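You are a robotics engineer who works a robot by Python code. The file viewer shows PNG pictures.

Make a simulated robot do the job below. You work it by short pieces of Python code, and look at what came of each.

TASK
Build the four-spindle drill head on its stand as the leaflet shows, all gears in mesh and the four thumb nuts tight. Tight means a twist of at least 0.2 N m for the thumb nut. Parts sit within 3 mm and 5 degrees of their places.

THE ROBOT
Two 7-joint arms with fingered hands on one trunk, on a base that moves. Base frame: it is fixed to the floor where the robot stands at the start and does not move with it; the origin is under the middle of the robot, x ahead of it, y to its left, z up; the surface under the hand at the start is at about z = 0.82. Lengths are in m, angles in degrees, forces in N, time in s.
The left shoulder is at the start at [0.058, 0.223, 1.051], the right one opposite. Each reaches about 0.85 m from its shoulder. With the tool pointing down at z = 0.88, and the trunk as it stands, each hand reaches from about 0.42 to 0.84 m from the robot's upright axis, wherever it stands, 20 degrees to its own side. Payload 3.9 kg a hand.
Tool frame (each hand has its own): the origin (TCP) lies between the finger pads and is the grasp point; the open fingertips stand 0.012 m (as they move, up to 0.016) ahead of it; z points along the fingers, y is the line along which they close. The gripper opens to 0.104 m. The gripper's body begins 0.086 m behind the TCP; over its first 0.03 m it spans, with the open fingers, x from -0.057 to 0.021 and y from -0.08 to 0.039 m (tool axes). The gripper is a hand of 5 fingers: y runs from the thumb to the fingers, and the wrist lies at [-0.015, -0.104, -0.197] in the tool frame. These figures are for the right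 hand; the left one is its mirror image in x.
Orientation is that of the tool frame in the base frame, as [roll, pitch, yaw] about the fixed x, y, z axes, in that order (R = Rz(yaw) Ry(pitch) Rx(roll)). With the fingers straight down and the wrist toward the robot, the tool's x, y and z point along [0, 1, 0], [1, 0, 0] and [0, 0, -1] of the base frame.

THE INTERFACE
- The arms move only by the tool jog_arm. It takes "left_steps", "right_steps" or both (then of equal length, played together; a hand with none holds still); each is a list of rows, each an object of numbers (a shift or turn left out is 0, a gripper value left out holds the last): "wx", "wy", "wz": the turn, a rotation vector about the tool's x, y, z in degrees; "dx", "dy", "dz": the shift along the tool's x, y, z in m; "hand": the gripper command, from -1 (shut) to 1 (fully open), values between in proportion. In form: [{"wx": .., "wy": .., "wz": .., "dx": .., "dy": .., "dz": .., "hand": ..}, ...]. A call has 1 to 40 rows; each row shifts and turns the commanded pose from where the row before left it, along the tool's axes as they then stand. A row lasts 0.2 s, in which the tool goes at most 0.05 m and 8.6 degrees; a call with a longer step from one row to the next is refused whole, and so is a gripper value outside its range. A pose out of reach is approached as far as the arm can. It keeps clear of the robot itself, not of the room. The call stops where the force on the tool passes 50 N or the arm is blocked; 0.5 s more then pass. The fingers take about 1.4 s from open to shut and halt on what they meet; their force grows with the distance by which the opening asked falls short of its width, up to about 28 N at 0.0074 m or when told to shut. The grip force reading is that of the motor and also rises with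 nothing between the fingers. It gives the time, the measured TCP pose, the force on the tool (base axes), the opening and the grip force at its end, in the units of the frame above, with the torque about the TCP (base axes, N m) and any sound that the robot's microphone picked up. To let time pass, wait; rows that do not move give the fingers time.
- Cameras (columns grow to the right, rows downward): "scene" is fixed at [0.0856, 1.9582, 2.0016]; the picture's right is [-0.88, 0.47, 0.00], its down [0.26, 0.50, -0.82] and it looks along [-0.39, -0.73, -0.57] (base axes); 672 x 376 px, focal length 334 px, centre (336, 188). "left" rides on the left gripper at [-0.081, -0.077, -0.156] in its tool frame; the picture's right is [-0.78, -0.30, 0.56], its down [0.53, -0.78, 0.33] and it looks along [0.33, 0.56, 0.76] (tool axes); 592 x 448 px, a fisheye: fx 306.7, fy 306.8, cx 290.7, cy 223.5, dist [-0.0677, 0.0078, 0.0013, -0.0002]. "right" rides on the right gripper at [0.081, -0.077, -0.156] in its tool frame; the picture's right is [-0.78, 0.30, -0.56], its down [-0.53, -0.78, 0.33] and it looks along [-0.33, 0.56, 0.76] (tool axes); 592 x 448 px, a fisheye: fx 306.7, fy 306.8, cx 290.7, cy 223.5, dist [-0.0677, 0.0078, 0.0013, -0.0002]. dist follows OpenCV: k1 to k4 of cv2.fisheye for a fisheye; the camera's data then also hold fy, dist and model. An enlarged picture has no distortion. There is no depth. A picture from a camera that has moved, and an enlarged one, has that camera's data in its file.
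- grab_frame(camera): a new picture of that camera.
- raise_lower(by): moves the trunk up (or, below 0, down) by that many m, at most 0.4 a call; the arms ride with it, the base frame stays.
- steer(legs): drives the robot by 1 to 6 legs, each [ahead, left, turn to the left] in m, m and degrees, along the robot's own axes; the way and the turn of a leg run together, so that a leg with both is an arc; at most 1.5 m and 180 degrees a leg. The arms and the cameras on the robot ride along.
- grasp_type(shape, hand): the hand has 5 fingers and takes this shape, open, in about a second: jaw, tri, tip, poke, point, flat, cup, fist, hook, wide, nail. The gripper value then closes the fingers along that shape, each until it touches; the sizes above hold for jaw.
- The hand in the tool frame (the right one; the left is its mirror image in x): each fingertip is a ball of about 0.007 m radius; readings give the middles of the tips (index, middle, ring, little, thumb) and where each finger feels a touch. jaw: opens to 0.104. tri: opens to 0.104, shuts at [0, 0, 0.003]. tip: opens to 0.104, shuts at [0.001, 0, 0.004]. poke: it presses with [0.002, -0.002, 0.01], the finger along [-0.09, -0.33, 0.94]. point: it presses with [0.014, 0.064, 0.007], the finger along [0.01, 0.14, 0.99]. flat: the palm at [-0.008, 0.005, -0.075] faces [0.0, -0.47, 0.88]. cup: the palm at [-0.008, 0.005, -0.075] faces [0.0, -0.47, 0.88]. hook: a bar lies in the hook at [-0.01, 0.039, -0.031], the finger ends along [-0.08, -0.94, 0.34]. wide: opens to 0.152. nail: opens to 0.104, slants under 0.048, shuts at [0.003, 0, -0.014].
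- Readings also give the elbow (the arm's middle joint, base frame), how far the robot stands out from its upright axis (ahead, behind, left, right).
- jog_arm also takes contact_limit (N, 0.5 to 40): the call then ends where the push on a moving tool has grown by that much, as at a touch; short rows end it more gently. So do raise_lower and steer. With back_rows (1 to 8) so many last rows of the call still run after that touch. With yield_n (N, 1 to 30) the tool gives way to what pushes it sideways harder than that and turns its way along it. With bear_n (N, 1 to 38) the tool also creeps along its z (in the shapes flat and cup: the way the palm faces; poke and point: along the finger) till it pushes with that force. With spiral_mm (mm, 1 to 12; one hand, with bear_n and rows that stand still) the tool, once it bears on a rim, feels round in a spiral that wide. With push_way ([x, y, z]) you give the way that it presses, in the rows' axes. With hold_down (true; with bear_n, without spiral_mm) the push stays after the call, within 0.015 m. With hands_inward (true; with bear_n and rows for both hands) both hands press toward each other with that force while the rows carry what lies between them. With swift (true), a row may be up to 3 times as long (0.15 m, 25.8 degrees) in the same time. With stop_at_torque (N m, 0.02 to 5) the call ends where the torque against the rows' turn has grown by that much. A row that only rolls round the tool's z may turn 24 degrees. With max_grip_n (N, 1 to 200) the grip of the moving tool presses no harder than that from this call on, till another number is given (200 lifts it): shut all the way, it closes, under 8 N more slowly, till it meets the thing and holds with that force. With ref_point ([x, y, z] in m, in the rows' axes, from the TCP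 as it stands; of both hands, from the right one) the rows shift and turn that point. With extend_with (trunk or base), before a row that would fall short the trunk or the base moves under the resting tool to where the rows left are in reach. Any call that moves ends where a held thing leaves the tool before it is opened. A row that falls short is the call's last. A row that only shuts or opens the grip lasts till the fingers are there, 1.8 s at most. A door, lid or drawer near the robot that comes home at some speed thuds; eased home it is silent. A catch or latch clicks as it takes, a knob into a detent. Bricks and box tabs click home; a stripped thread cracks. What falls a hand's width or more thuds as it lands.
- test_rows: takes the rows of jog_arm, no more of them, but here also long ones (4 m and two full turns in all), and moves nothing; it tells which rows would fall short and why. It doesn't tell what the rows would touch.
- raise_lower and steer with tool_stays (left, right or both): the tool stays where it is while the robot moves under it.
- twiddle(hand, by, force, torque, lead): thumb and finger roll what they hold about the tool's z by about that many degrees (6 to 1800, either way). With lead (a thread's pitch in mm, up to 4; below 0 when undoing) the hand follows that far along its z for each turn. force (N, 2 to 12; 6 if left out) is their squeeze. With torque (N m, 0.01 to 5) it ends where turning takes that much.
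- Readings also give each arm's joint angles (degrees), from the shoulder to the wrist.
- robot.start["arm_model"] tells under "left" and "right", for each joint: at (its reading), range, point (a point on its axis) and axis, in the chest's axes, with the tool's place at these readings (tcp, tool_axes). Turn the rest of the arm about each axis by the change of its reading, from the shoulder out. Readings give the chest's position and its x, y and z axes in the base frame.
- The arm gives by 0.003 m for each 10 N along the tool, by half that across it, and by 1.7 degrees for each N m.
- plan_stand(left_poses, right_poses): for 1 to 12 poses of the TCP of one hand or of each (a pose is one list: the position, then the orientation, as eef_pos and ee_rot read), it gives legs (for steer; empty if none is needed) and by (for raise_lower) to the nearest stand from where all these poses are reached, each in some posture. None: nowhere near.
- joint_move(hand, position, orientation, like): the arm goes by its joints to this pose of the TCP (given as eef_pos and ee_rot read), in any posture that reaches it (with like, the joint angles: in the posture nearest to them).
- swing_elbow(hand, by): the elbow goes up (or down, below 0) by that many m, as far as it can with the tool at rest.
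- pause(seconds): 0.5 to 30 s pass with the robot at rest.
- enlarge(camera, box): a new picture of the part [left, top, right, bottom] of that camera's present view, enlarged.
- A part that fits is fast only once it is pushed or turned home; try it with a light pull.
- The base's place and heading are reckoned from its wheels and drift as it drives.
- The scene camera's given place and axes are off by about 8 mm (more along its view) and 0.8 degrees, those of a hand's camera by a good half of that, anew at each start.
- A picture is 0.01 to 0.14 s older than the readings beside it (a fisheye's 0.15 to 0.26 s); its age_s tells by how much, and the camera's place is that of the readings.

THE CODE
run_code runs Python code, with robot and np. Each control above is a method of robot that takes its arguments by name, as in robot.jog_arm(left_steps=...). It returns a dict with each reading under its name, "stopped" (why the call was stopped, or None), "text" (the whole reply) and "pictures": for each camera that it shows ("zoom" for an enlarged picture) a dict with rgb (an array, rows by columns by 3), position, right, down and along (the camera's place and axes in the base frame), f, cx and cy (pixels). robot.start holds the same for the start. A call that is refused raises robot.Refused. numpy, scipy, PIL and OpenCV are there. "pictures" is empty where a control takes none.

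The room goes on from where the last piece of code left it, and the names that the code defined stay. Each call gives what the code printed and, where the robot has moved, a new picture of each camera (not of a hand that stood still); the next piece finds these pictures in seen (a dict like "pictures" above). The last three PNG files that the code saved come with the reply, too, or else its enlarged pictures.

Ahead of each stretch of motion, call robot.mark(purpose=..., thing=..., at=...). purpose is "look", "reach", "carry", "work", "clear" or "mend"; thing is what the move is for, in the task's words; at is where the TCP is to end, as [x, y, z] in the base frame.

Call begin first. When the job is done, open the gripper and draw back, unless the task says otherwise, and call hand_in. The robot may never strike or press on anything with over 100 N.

Request:
begin()

```text
The code runs in /workdir/runs/start0.
clock: 0.0
left_eef_pos: [0.4214, 0.2454, 1.1116]
left_ee_rot: [-180.0, 0.0, 89.9]
left_force: [0.8, 0.8, -0.5]
left_moment: [-0.02, -0.03, -0.01]
left_opening: 0.1037
left_gripper_force: 0.0
left_shape: jaw
left_fingertips: [[-0.0065, 0.0577, 0.0031], [0.0112, 0.0592, 0.0047], [0.0271, 0.0597, -0.0006], [0.0429, 0.057, -0.0192], [0.0009, -0.059, 0.0017]]
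left_joint angles: [111.7, 53.5, -48.3, 116.4, 85.7, -115.2, 56.6]
left_elbow: [0.2567, 0.4777, 1.1066]
right_eef_pos: [0.4758, -0.1398, 1.1248]
right_ee_rot: [-180.0, 0.0, 90.0]
right_force: [0.2, 0.2, -0.3]
right_moment: [0.0, 0.02, -0.01]
right_opening: 0.1037
right_gripper_force: 0.1
right_shape: jaw
right_fingertips: [[0.0062, 0.058, 0.0033], [-0.0105, 0.059, 0.004], [-0.0281, 0.0585, 0.0001], [-0.043, 0.0573, -0.0196], [0.0, -0.0592, 0.002]]
right_joint angles: [120.3, 36.1, -63.1, 104.1, -99.1, 109.5, -116.6]
right_elbow: [0.313, -0.4045, 1.1577]
trunk travel left (down, up): [-0.175, 0.216]
robot x, y, heading: [0.0029, 0.0006, -0.1]
stands out: [0.552, 0.424, 0.557, 0.476]
chest position: [0.0211, 0.0019, 1.0563]
chest axes: [[0.9857, -0.0001, -0.1682], [0.0, 1.0, -0.0005], [0.1682, 0.0005, 0.9857]]
at 0 s; pictures: scene, right, left
```

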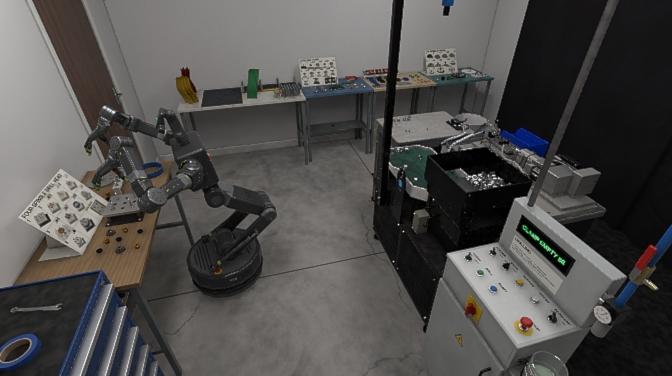

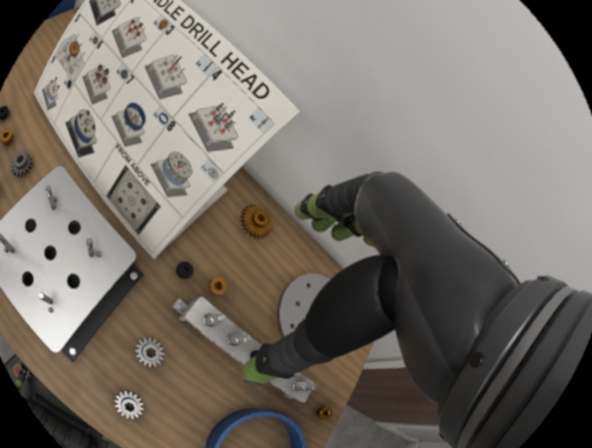

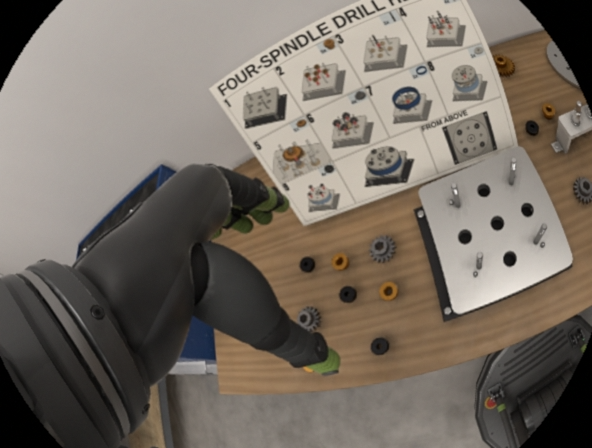

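```python
from PIL import Image
import json
print(robot.start.keys())
for k,v in robot.start['pictures'].items():
    print(k, {a:(b if a!='rgb' else b.shape) for a,b in v.items()})
print(robot.start['arm_model'])
r=robot.enlarge(camera='left', box=[205,0,525,235])
print({a:(b if a!='rgb' else b.shape) for a,b in r['pictures']['zoom'].items()})
print(r['text'])
```

```text
dict_keys(['stopped', 'text', 'clock', 'left_eef_pos', 'left_ee_rot', 'left_force', 'left_moment', 'left_opening', 'left_gripper_force', 'left_shape', 'left_fingertips', 'left_joint angles', 'left_elbow', 'right_eef_pos', 'right_ee_rot', 'right_force', 'right_moment', 'right_opening', 'right_gripper_force', 'right_shape', 'right_fingertips', 'right_joint angles', 'right_elbow', 'trunk travel left (down, up)', 'robot x, y, heading', 'stands out', 'chest position', 'chest axes', 'pictures', 'arm_model'])
scene {'position': array([0.0856, 1.9582, 2.0016]), 'right': array([-0.884 ,  0.4675,  0.    ]), 'down': array([ 0.2645,  0.5001, -0.8246]), 'along': array([-0.3855, -0.7289, -0.5657]), 'f': 334.1, 'cx': 336.0, 'cy': 188.0, 'age_s': 0.1, 'rgb': (376, 672, 3)}
right {'position': array([ 0.3992, -0.056 ,  1.2791]), 'right': array([ 0.2955, -0.7766,  0.5563]), 'down': array([-0.7788, -0.5332, -0.3305]), 'along': array([ 0.5533, -0.3355, -0.7624]), 'f': 306.7, 'cx': 290.7, 'cy': 223.5, 'fy': 306.8, 'dist': array([-0.0677,  0.0078,  0.0013, -0.0002]), 'model': 'fisheye', 'age_s': 0.206, 'rgb': (448, 592, 3)}
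left {'position': array([0.3424, 0.1651, 1.266 ]), 'right': array([-0.2954, -0.7768, -0.5561]), 'down': array([-0.7777,  0.5336, -0.3322]), 'along': array([ 0.5548,  0.3344, -0.7618]), 'f': 306.7, 'cx': 290.7, 'cy': 223.5, 'fy': 306.8, 'dist': array([-0.0677,  0.0078,  0.0013, -0.0002]), 'model': 'fisheye', 'age_s': 0.174, 'rgb': (448, 592, 3)}
{'left': {'at': [111.75, 53.47, -48.27, 116.38, 85.66, -115.23, 56.62], 'range': [[-66.0, 170.0], [-23.0, 147.0], [-147.0, 147.0], [2.0, 144.0], [-164.0, 164.0], [-115.0, 115.0], [-172.0, 172.0]], 'point': [[0.0381, 0.153, 0.0005], [0.0381, 0.2225, 0.0005], [0.0924, 0.3015, 0.0223], [0.2252, 0.4768, 0.09], [0.2409, 0.4142, 0.1648], [0.2473, 0.2589, 0.2994], [0.2874, 0.2589, 0.2617]], 'axis': [[0.0001, -1.0, -0.0005], [-0.3721, -0.0005, 0.9282], [-0.5524, -0.8035, -0.2219], [0.7742, -0.3959, -0.4939], [-0.0313, 0.7554, -0.6545], [-0.5718, -0.5506, -0.6081], [-0.7283, -0.0006, 0.6853]], 'slides': [False, False, False, False, False, False, False], 'tcp': [0.3837, 0.244, 0.1227], 'tool_axes': [[-0.0007, 1.0, 0.0], [0.9856, 0.0007, 0.1692], [0.1692, 0.0002, -0.9856]]}, 'right': {'at': [120.28, 36.09, -63.06, 104.11, -99.15, 109.5, -116.63], 'range': [[-66.0, 170.0], [-23.0, 147.0], [-147.0, 147.0], [2.0, 144.0], [-164.0, 164.0], [-115.0, 115.0], [-172.0, 172.0]], 'point': [[0.0381, -0.1541, 0.0003], [0.0381, -0.2236, 0.0003], [0.1067, -0.2815, 0.0404], [0.271, -0.4022, 0.1472], [0.2902, -0.3286, 0.2103], [0.2999, -0.1555, 0.3208], [0.3399, -0.1554, 0.2831]], 'axis': [[0.0001, -1.0, -0.0005], [0.5057, 0.0005, -0.8627], [0.6972, -0.5892, 0.4083], [-0.681, -0.3665, 0.634], [0.0471, 0.842, 0.5374], [-0.6132, 0.449, -0.6499], [0.7275, 0.0007, -0.6861]], 'slides': [False, False, False, False, False, False, False], 'tcp': [0.436, -0.1403, 0.144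], 'tool_axes': [[0.0001, 1.0, 0.0011], [0.9858, -0.0003, 0.1682], [0.1682, 0.0011, -0.9858]]}}
{'position': array([0.3424, 0.1651, 1.266 ]), 'right': array([-0.2954, -0.7768, -0.5561]), 'down': array([-0.7777,  0.5336, -0.3322]), 'along': array([ 0.5548,  0.3344, -0.7618]), 'f': 234.6, 'cx': 88.7, 'cy': 502.9, 'age_s': 0.174, 'rgb': (592, 592, 3)}
0.76 times; it has an f, cx and cy of its own
at 0 s; pictures: 002_zoom.png
```

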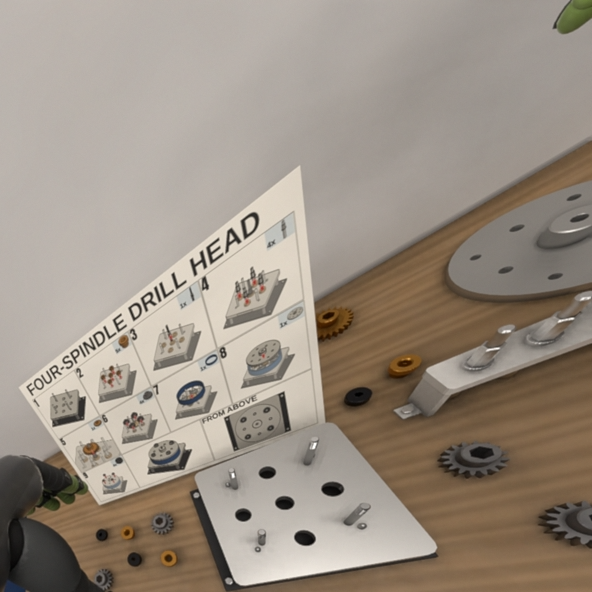

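```python
def zoom(cam, box, name=None):
    r=robot.enlarge(camera=cam, box=box)
    p=r['pictures']['zoom']
    if name: Image.fromarray(p['rgb']).save(name)
    print(cam, box, r['text'].split('\n')[0], p['f'],p['cx'],p['cy'])
    return p
a=zoom('left',[225,50,345,170],'a.png')
b=zoom('left',[325,10,445,130],'b.png')
c=zoom('left',[400,0,510,110],'c.png')
```

```text
left [225, 50, 345, 170] 3.93 times; it has an f, cx and cy of its own 1205.5 323.2 804.7
left [325, 10, 445, 130] 2.72 times; it has an f, cx and cy of its own 833.8 -62.7 857.4
left [400, 0, 510, 110] 1.99 times; it has an f, cx and cy of its own 609.5 -240.8 845.0
at 0 s; pictures: a.png, b.png, c.png
```

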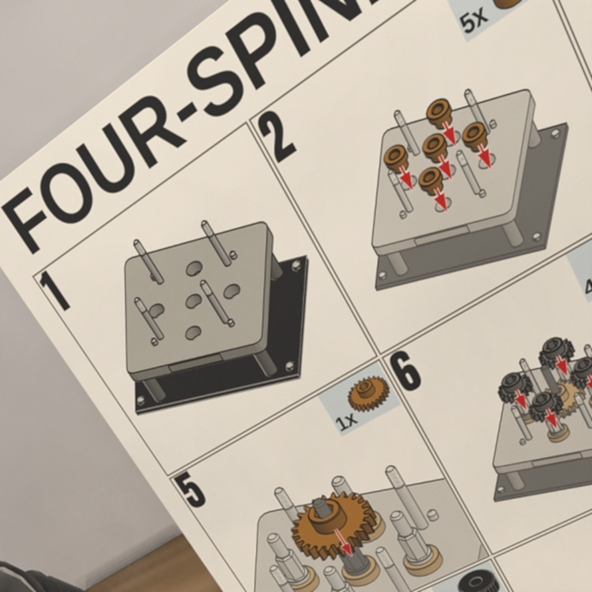

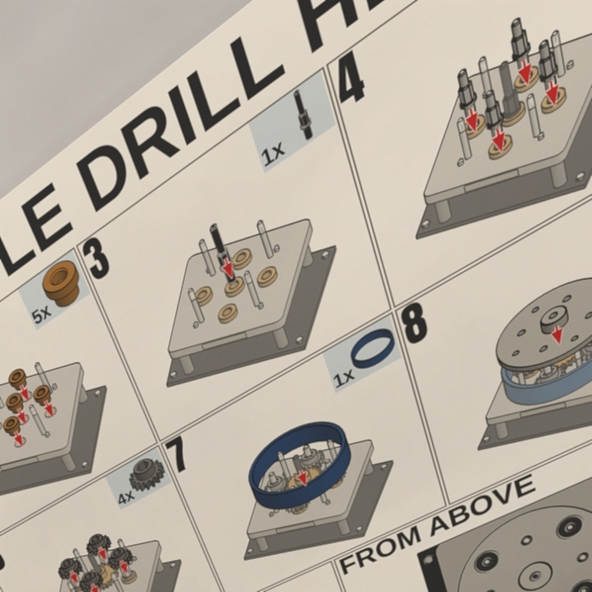

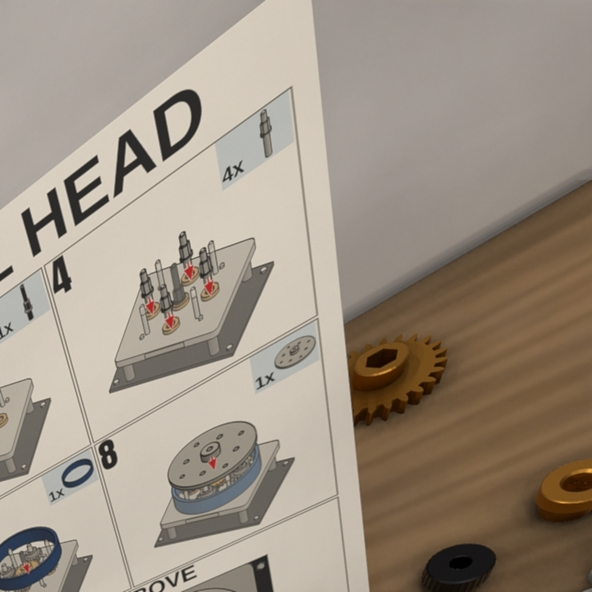

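```python
import cv2
from scipy.spatial.transform import Rotation as Rot
np.set_printoptions(precision=4, suppress=True, linewidth=160)
def camR(p):
    R=np.array([p['right'],p['down'],p['along']],float)
    U,S,Vt=np.linalg.svd(R); return U@Vt
def proj(p,X):
    X=np.atleast_2d(np.array(X,float)); c=(X-np.array(p['position']))@camR(p).T
    if p.get('model')=='fisheye':
        r=np.hypot(c[:,0],c[:,1])+1e-12; th=np.arctan2(r,c[:,2]); k=p['dist']
        td=th*(1+k[0]*th**2+k[1]*th**4+k[2]*th**6+k[3]*th**8)
        return np.stack([p['f']*td*c[:,0]/r+p['cx'], p['fy']*td*c[:,1]/r+p['cy']],1)
    return np.stack([p['f']*c[:,0]/c[:,2]+p['cx'], p['f']*c[:,1]/c[:,2]+p['cy']],1)
def ray(p,uv):
    uv=np.atleast_2d(np.array(uv,float))
    if p.get('model')=='fisheye':
        x=(uv[:,0]-p['cx'])/p['f']; y=(uv[:,1]-p['cy'])/p['fy']; td=np.hypot(x,y)+1e-12; th=td.copy(); k=p['dist']
        for _ in range(20):
            f=th*(1+k[0]*th**2+k[1]*th**4+k[2]*th**6+k[3]*th**8)-td
            df=1+3*k[0]*th**2+5*k[1]*th**4+7*k[2]*th**6+9*k[3]*th**8
            th-=f/df
        c=np.stack([np.sin(th)*x/td,np.sin(th)*y/td,np.cos(th)],1)
    else:
        c=np.stack([(uv[:,0]-p['cx'])/p['f'],(uv[:,1]-p['cy'])/p['f'],np.ones(len(uv))],1)
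        c/=np.linalg.norm(c,axis=1)[:,None]
    return c@camR(p)
def onz(p,uv,z):
    d=ray(p,uv); o=np.array(p['position']); return o+d*((z-o[2])/d[:,2])[:,None]
def tri(obs):
    A=np.zeros((3,3)); b=np.zeros(3)
    for p,uv in obs:
        d=ray(p,uv)[0]; M=np.eye(3)-np.outer(d,d); A+=M; b+=M@np.array(p['position'])
    X=np.linalg.solve(A,b)
    res=[np.linalg.norm(np.cross(X-np.array(p['position']),ray(p,uv)[0])) for p,uv in obs]
    return X,res
def virt(p,X,half,n=700,up=(0,0,1)):
    o=np.array(p['position']); a=np.array(X,float)-o; D=np.linalg.norm(a); a/=D
    r=np.cross(a,np.array(up,float)); r/=np.linalg.norm(r); d=np.cross(a,r)
    v=dict(position=o,right=r,down=d,along=a,f=n/2*D/half,cx=n/2,cy=n/2)
    return v,n
def warp(p,v,n):
    u,w=np.meshgrid(np.arange(n),np.arange(n))
    uv=proj(p,np.array(v['position'])+ray(v,np.stack([u.ravel(),w.ravel()],1))).astype(np.float32)
    return cv2.remap(p['rgb'],uv[:,0].reshape(n,n),uv[:,1].reshape(n,n),cv2.INTER_CUBIC)
def look(cam,X,half,name=None,n=700,up=(0,0,1),base=None):
    p=base or robot.grab_frame(camera=cam)['pictures'][cam]
    v,n=virt(p,X,half,n,up)
    cs=proj(p,np.array(v['position'])+ray(v,[[0,0],[n,0],[0,n],[n,n],[n/2,0],[0,n/2],[n,n/2],[n/2,n]]))
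    H,W=p['rgb'].shape[:2]
    box=[int(max(0,cs[:,0].min())),int(max(0,cs[:,1].min())),int(min(W,cs[:,0].max()+1)),int(min(H,cs[:,1].max()+1))]
    z=robot.enlarge(camera=cam,box=box)['pictures']['zoom']
    v['rgb']=warp(z,v,n); v['src']=z
    if name: Image.fromarray(v['rgb']).save(name)
    return v
S0=robot.start['pictures']
for uv in [(350,130),(480,135),(320,195),(388,162)]:
    print(onz(S0['left'],uv,0.88))
L=S0['left']
def lookpx(cam,uv,halfdeg,name=None,up=(0,0,1),n=700):
    p=robot.grab_frame(camera=cam)['pictures'][cam]
    X=np.array(p['position'])+ray(p,uv)[0]
    return look(cam,X,np.tan(np.radians(halfdeg)),name,n,up,base=p)
v=lookpx('left',(365,108),30,'a.png',n=1100)
v=lookpx('left',(322,170),11,'b.png')
v=lookpx('left',(430,145),14,'c.png')
```

```text
[[0.7165 0.1671 0.88  ]]
[[0.5615 0.0013 0.88  ]]
[[0.6373 0.2683 0.88  ]]
[[0.6152 0.1473 0.88  ]]
at 0 s; pictures: a.png, b.png, c.png
```

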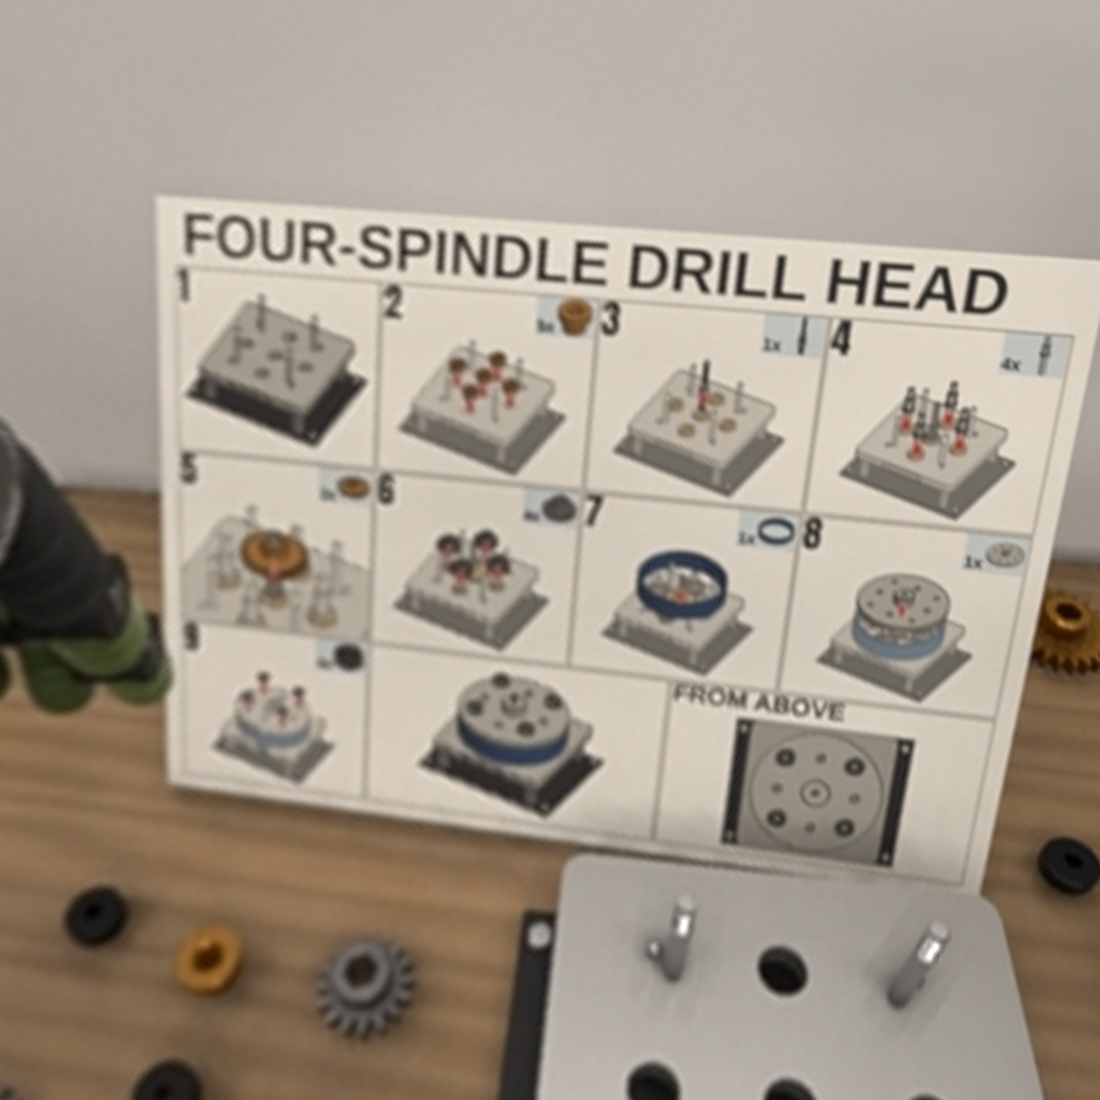

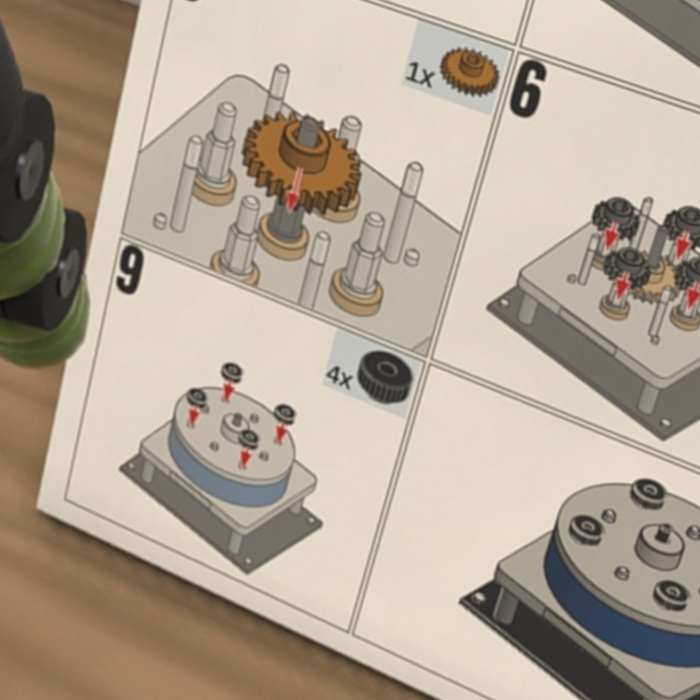

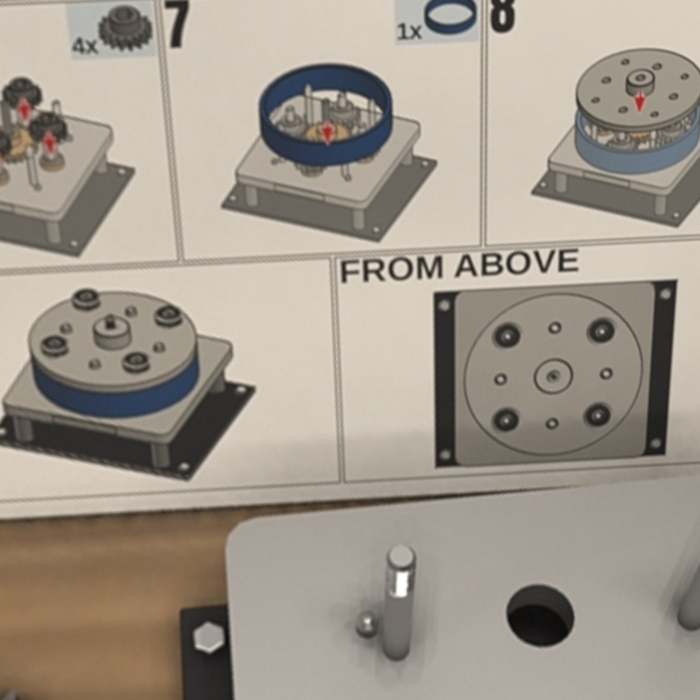

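```python
v=lookpx('left',(293,155),6,'a.png',n=900)
v=lookpx('left',(392,48),7,'b.png',n=900)
v=lookpx('left',(448,25),6.5,'c.png',n=900)
```

```text
at 0 s; pictures: a.png, b.png, c.png
```

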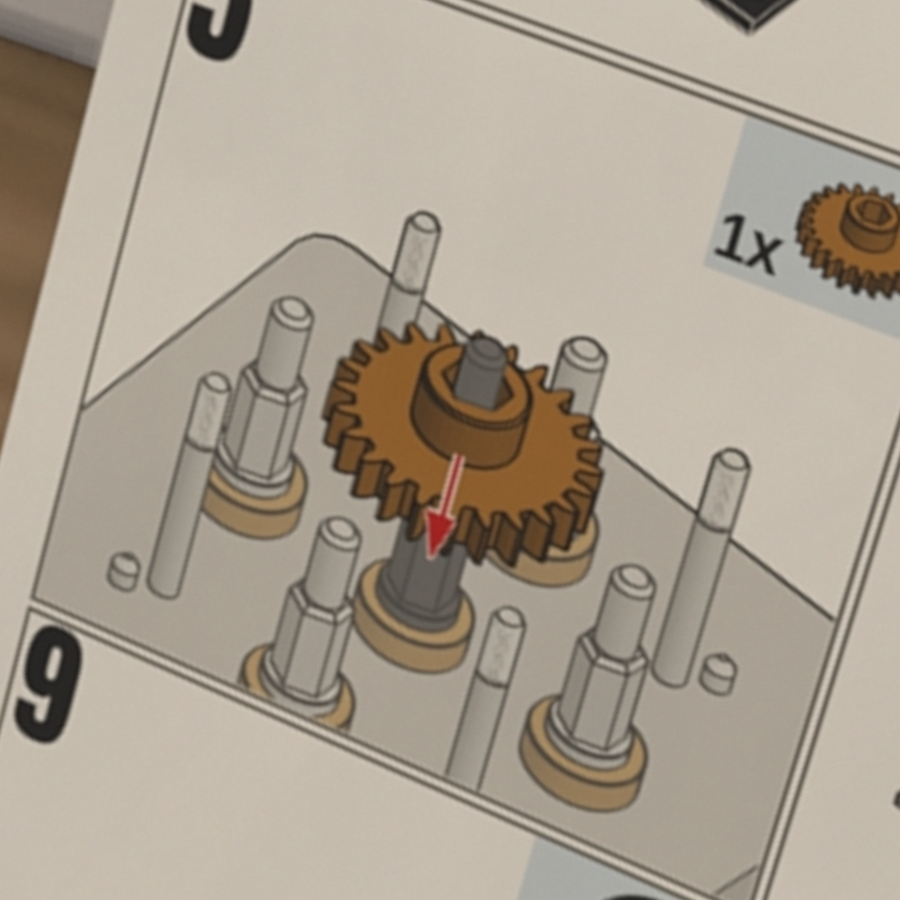

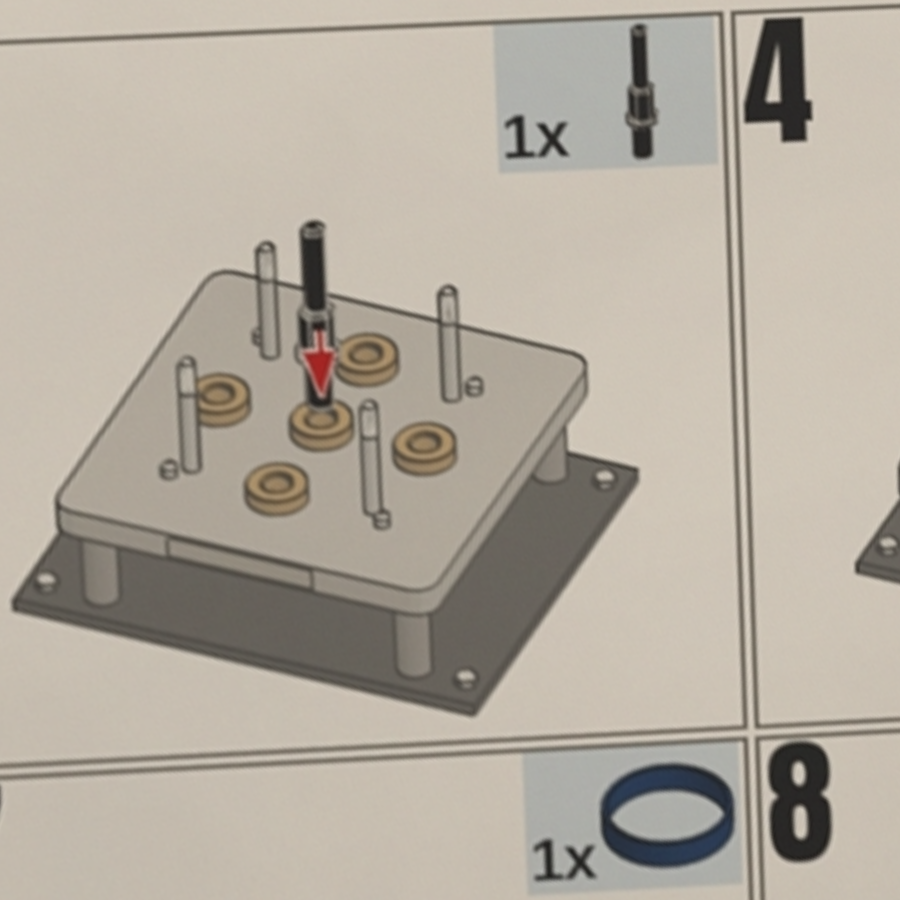

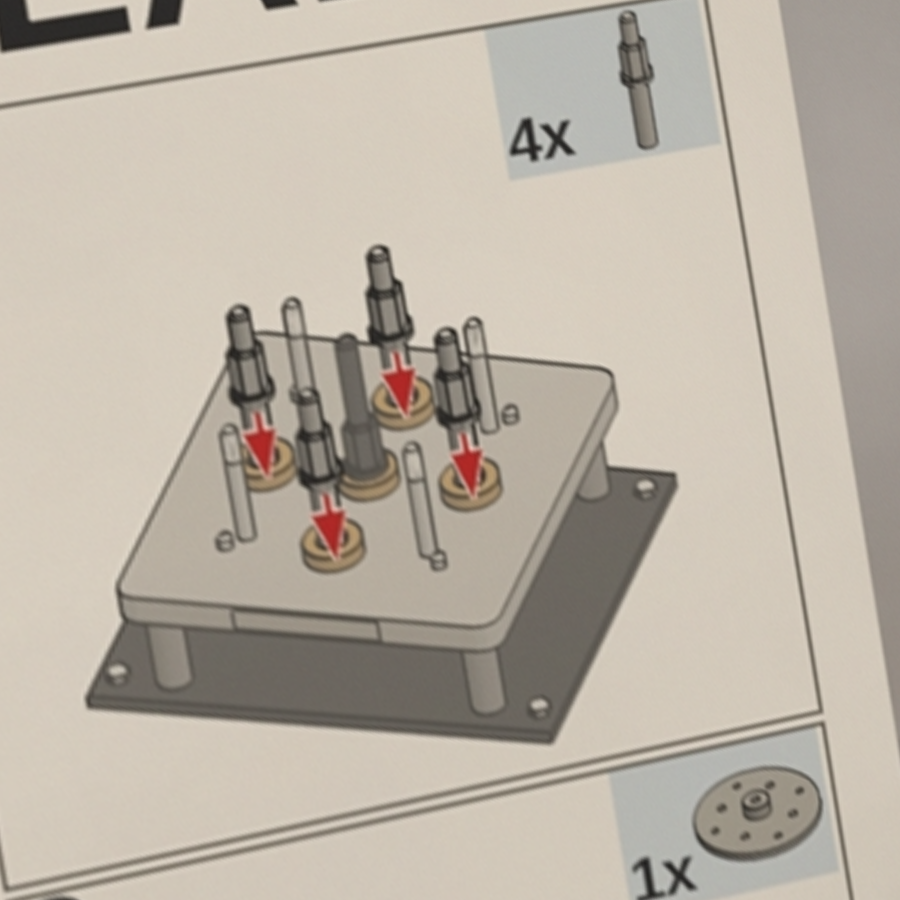

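```python
v=lookpx('left',(345,305),20,'a.png',n=1000,up=(1,0,0))
v=lookpx('right',(240,330),24,'b.png',n=1000,up=(1,0,0))
v=lookpx('scene',(110,220),12,'c.png',n=1000)
```

```text
at 0 s; pictures: a.png, b.png, c.png
```

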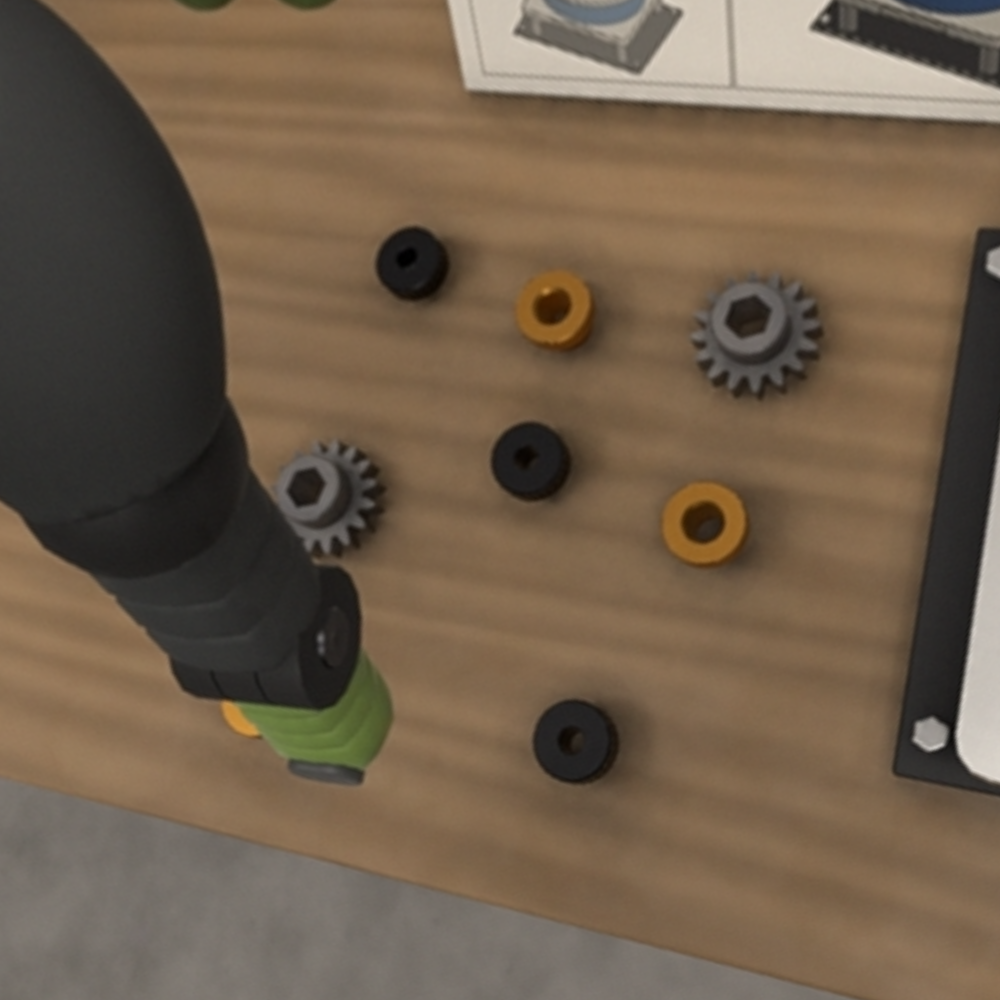

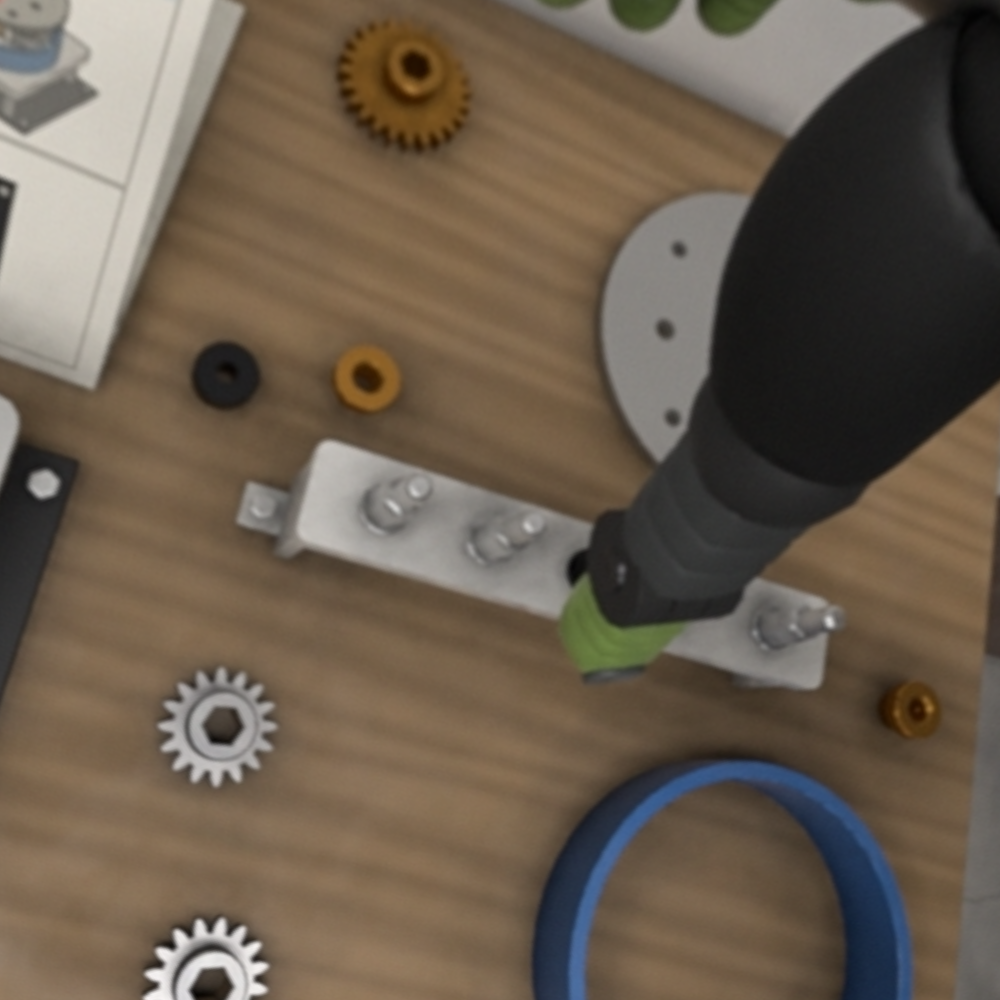

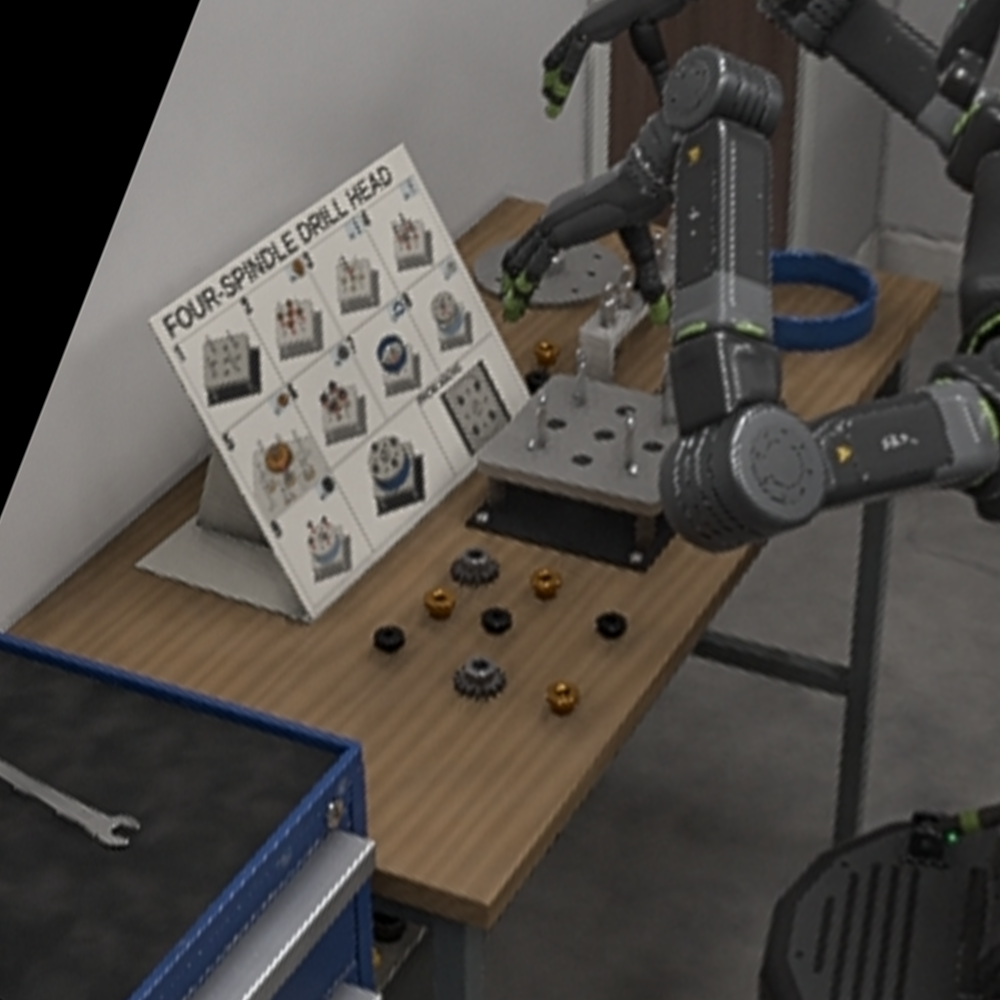

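```python
def sheet(vs,name,cols=3,labels=None):
    n=vs[0]['rgb'].shape[0]; rows=(len(vs)+cols-1)//cols
    im=np.zeros((rows*n,cols*n,3),np.uint8)
    for i,v in enumerate(vs):
        t=v['rgb'].copy()
        if labels: cv2.putText(t,str(labels[i]),(5,20),cv2.FONT_HERSHEY_SIMPLEX,0.6,(255,255,0),2)
        im[i//cols*n:(i//cols+1)*n,i%cols*n:(i%cols+1)*n]=t
    Image.fromarray(im).save(name)
vs=[lookpx('right',uv,3.5,n=400,up=(0,0,1)) for uv in [(325,411),(218,286),(185,270)]]
vs+=[lookpx('left',uv,3.5,n=400,up=(0,0,1)) for uv in [(340,262),(389,291),(548,111)]]
vs+=[lookpx('right',uv,3.5,n=400,up=(0,0,1)) for uv in [(6,137),(210,321),(300,386)]]
sheet(vs,'a.png')
v=lookpx('scene',(103,247),4.5,'b.png',n=1000)
v=lookpx('scene',(122,182),5,'c.png',n=1000)
```

```text
at 0 s; pictures: a.png, b.png, c.png
```

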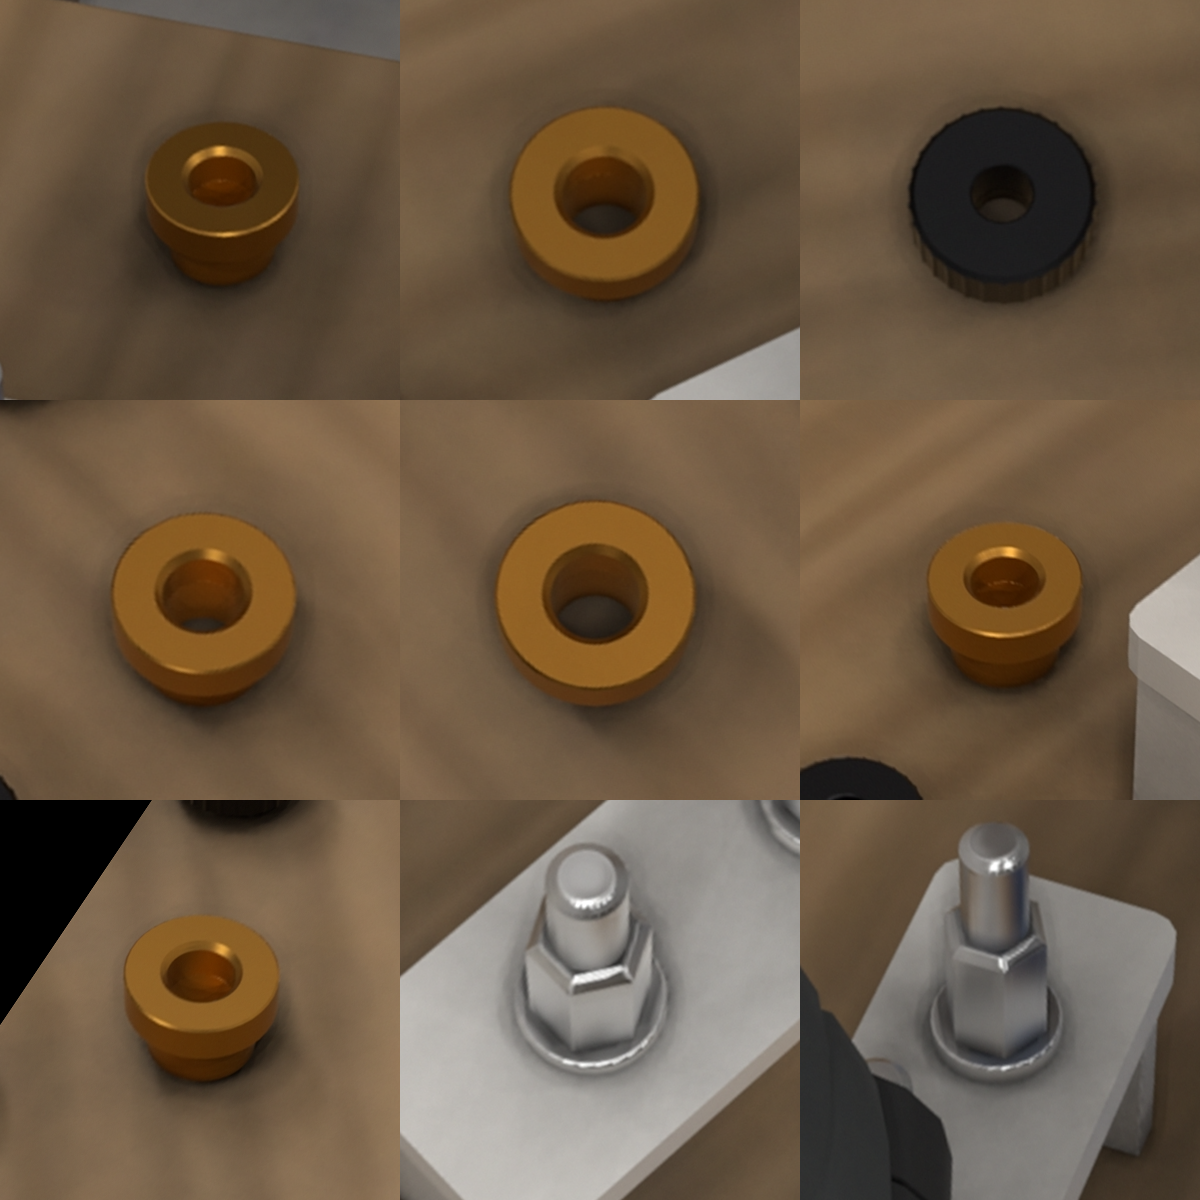

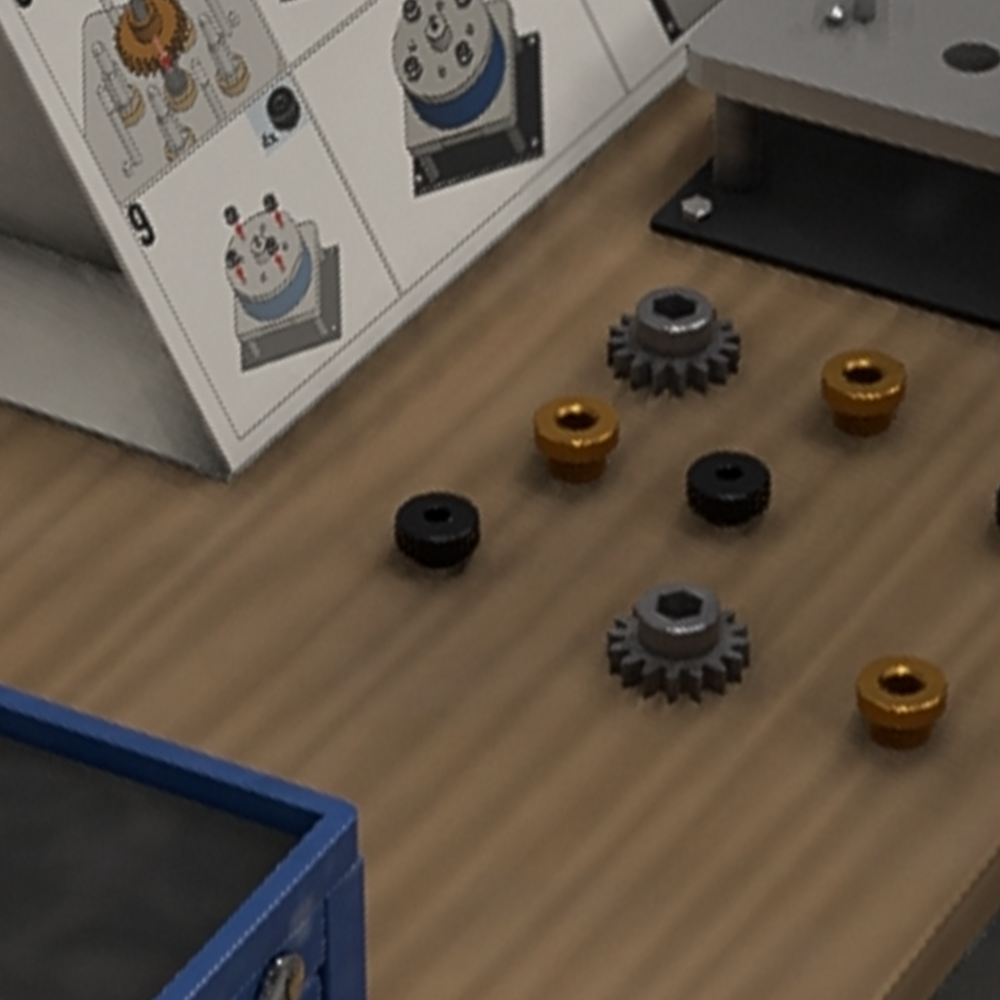

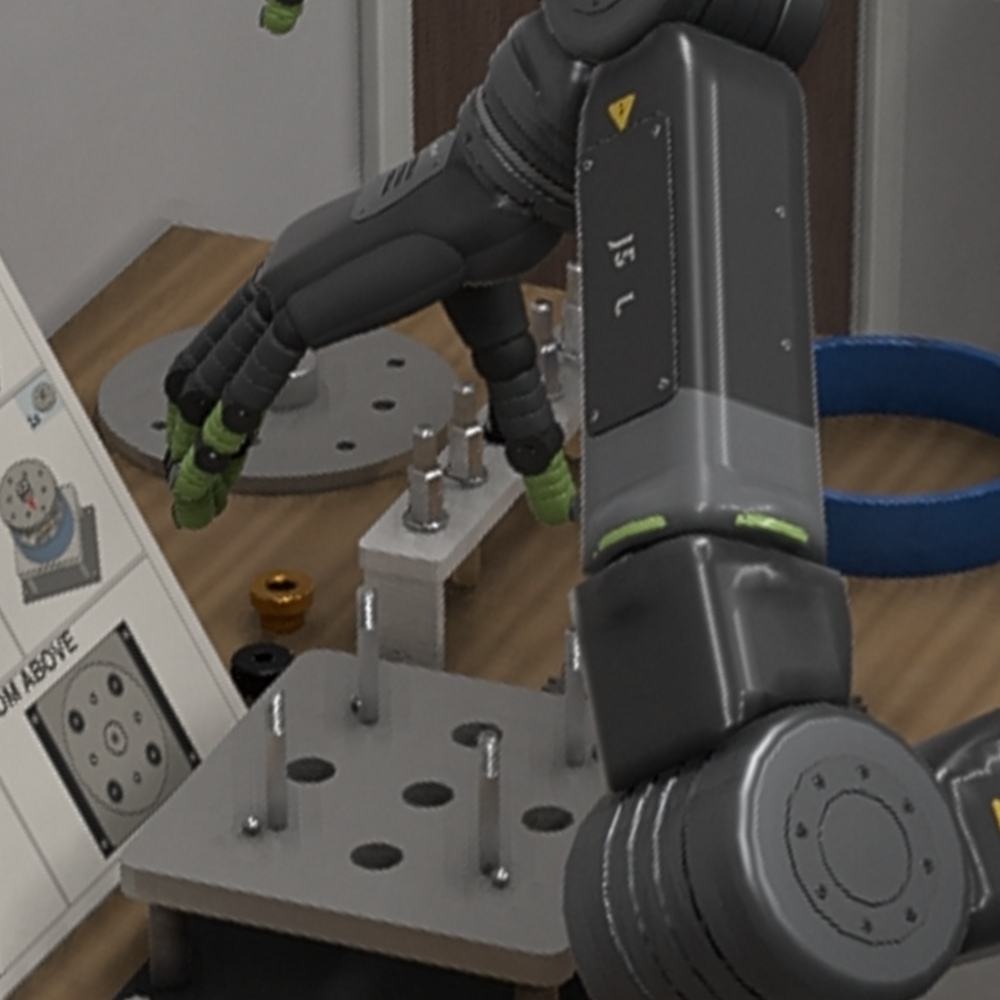

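```python
def zoomat(cam,X,half,base=None):
    p=base or robot.grab_frame(camera=cam)['pictures'][cam]
    X=np.array(X,float)
    c=proj(p,X)[0]
    pts=X+half*np.array([[1,1,0],[1,-1,0],[-1,1,0],[-1,-1,0]])
    cs=proj(p,pts); H,W=p['rgb'].shape[:2]
    box=[int(max(0,cs[:,0].min())),int(max(0,cs[:,1].min())),int(min(W,cs[:,0].max()+1)),int(min(H,cs[:,1].max()+1))]
    return robot.enlarge(camera=cam,box=box)['pictures']['zoom']
def orth(p,X,half,n=800,grid=0.01):
    u,w=np.meshgrid(np.arange(n),np.arange(n)); s=2*half/n
    P=np.stack([X[0]+half-w.ravel()*s, X[1]+half-u.ravel()*s, np.full(n*n,X[2])],1)
    uv=proj(p,P).astype(np.float32)
    im=cv2.remap(p['rgb'],uv[:,0].reshape(n,n),uv[:,1].reshape(n,n),cv2.INTER_CUBIC)
    if grid:
        for x in np.arange(np.ceil((X[0]-half)/grid)*grid,X[0]+half,grid):
            r=int(round((X[0]+half-x)/s)); cv2.line(im,(0,r),(12,r),(255,255,0),1); cv2.putText(im,'%.3f'%x,(14,r+4),cv2.FONT_HERSHEY_SIMPLEX,0.4,(255,255,0),1)
        for y in np.arange(np.ceil((X[1]-half)/grid)*grid,X[1]+half,grid):
            c=int(round((X[1]+half-y)/s)); cv2.line(im,(c,0),(c,12),(255,255,0),1); cv2.putText(im,'%.2f'%y,(c-14,24),cv2.FONT_HERSHEY_SIMPLEX,0.4,(255,255,0),1)
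    return dict(rgb=im,X=np.array(X,float),half=half,s=s,src=p)
def o2w(o,uv):
    uv=np.atleast_2d(uv); return np.stack([o['X'][0]+o['half']-uv[:,1]*o['s'],o['X'][1]+o['half']-uv[:,0]*o['s'],np.full(len(uv),o['X'][2])],1)
def save(v,name): Image.fromarray(v['rgb']).save(name)
L,R=S0['left'],S0['right']
for a,b in [((497,223),(50,253)),((484,190),(30,226)),((527,210),(74,228)),((465,236),(8,243)),((509,258),(28,279)),((548,111),(218,286)),((532,128),(185,270)),((383,248),(22,164))]:
    print(tri([(L,a),(R,b)]))
```

```text
(array([0.4385, 0.0663, 0.881 ]), [np.float64(0.0016692968849925352), np.float64(0.0016692968849923897)])
(array([0.4446, 0.0788, 0.973 ]), [np.float64(0.008808917127623283), np.float64(0.008808917127622199)])
(array([0.4448, 0.0373, 0.9355]), [np.float64(0.027873677554863658), np.float64(0.027873677554864727)])
(array([0.4213, 0.1151, 0.9325]), [np.float64(0.016375805029875345), np.float64(0.016375805029871786)])
(array([0.3908, 0.0772, 0.8805]), [np.float64(0.002106090050906706), np.float64(0.002106090050906462)])
(array([ 0.5476, -0.1759,  0.8259]), [np.float64(0.0010568882745164668), np.float64(0.0010568882745169068)])
(array([ 0.5429, -0.1171,  0.8242]), [np.float64(0.0008506513316961677), np.float64(0.00085065133169655)])
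(array([0.5237, 0.2269, 0.8243]), [np.float64(0.0009283125262877826), np.float64(0.000928312526287393)])
at 0 s; pictures: none, as the robot has not moved
```

```python
C=np.array([0.44,0.066,0.875])
oL=orth(zoomat('left',C,0.075),C,0.11,1000,0.02); save(oL,'a.png')
oR=orth(zoomat('right',C,0.075),C,0.11,1000,0.02); save(oR,'b.png')
C2=np.array([0.5,-0.05,0.82])
a=orth(L,C2,0.55,1100,0.05); b=orth(R,C2,0.55,1100,0.05)
im=a['rgb'].copy(); im[:,520:]=b['rgb'][:,520:]; Image.fromarray(im).save('c.png')
```

```text
at 0 s; pictures: a.png, b.png, c.png
```

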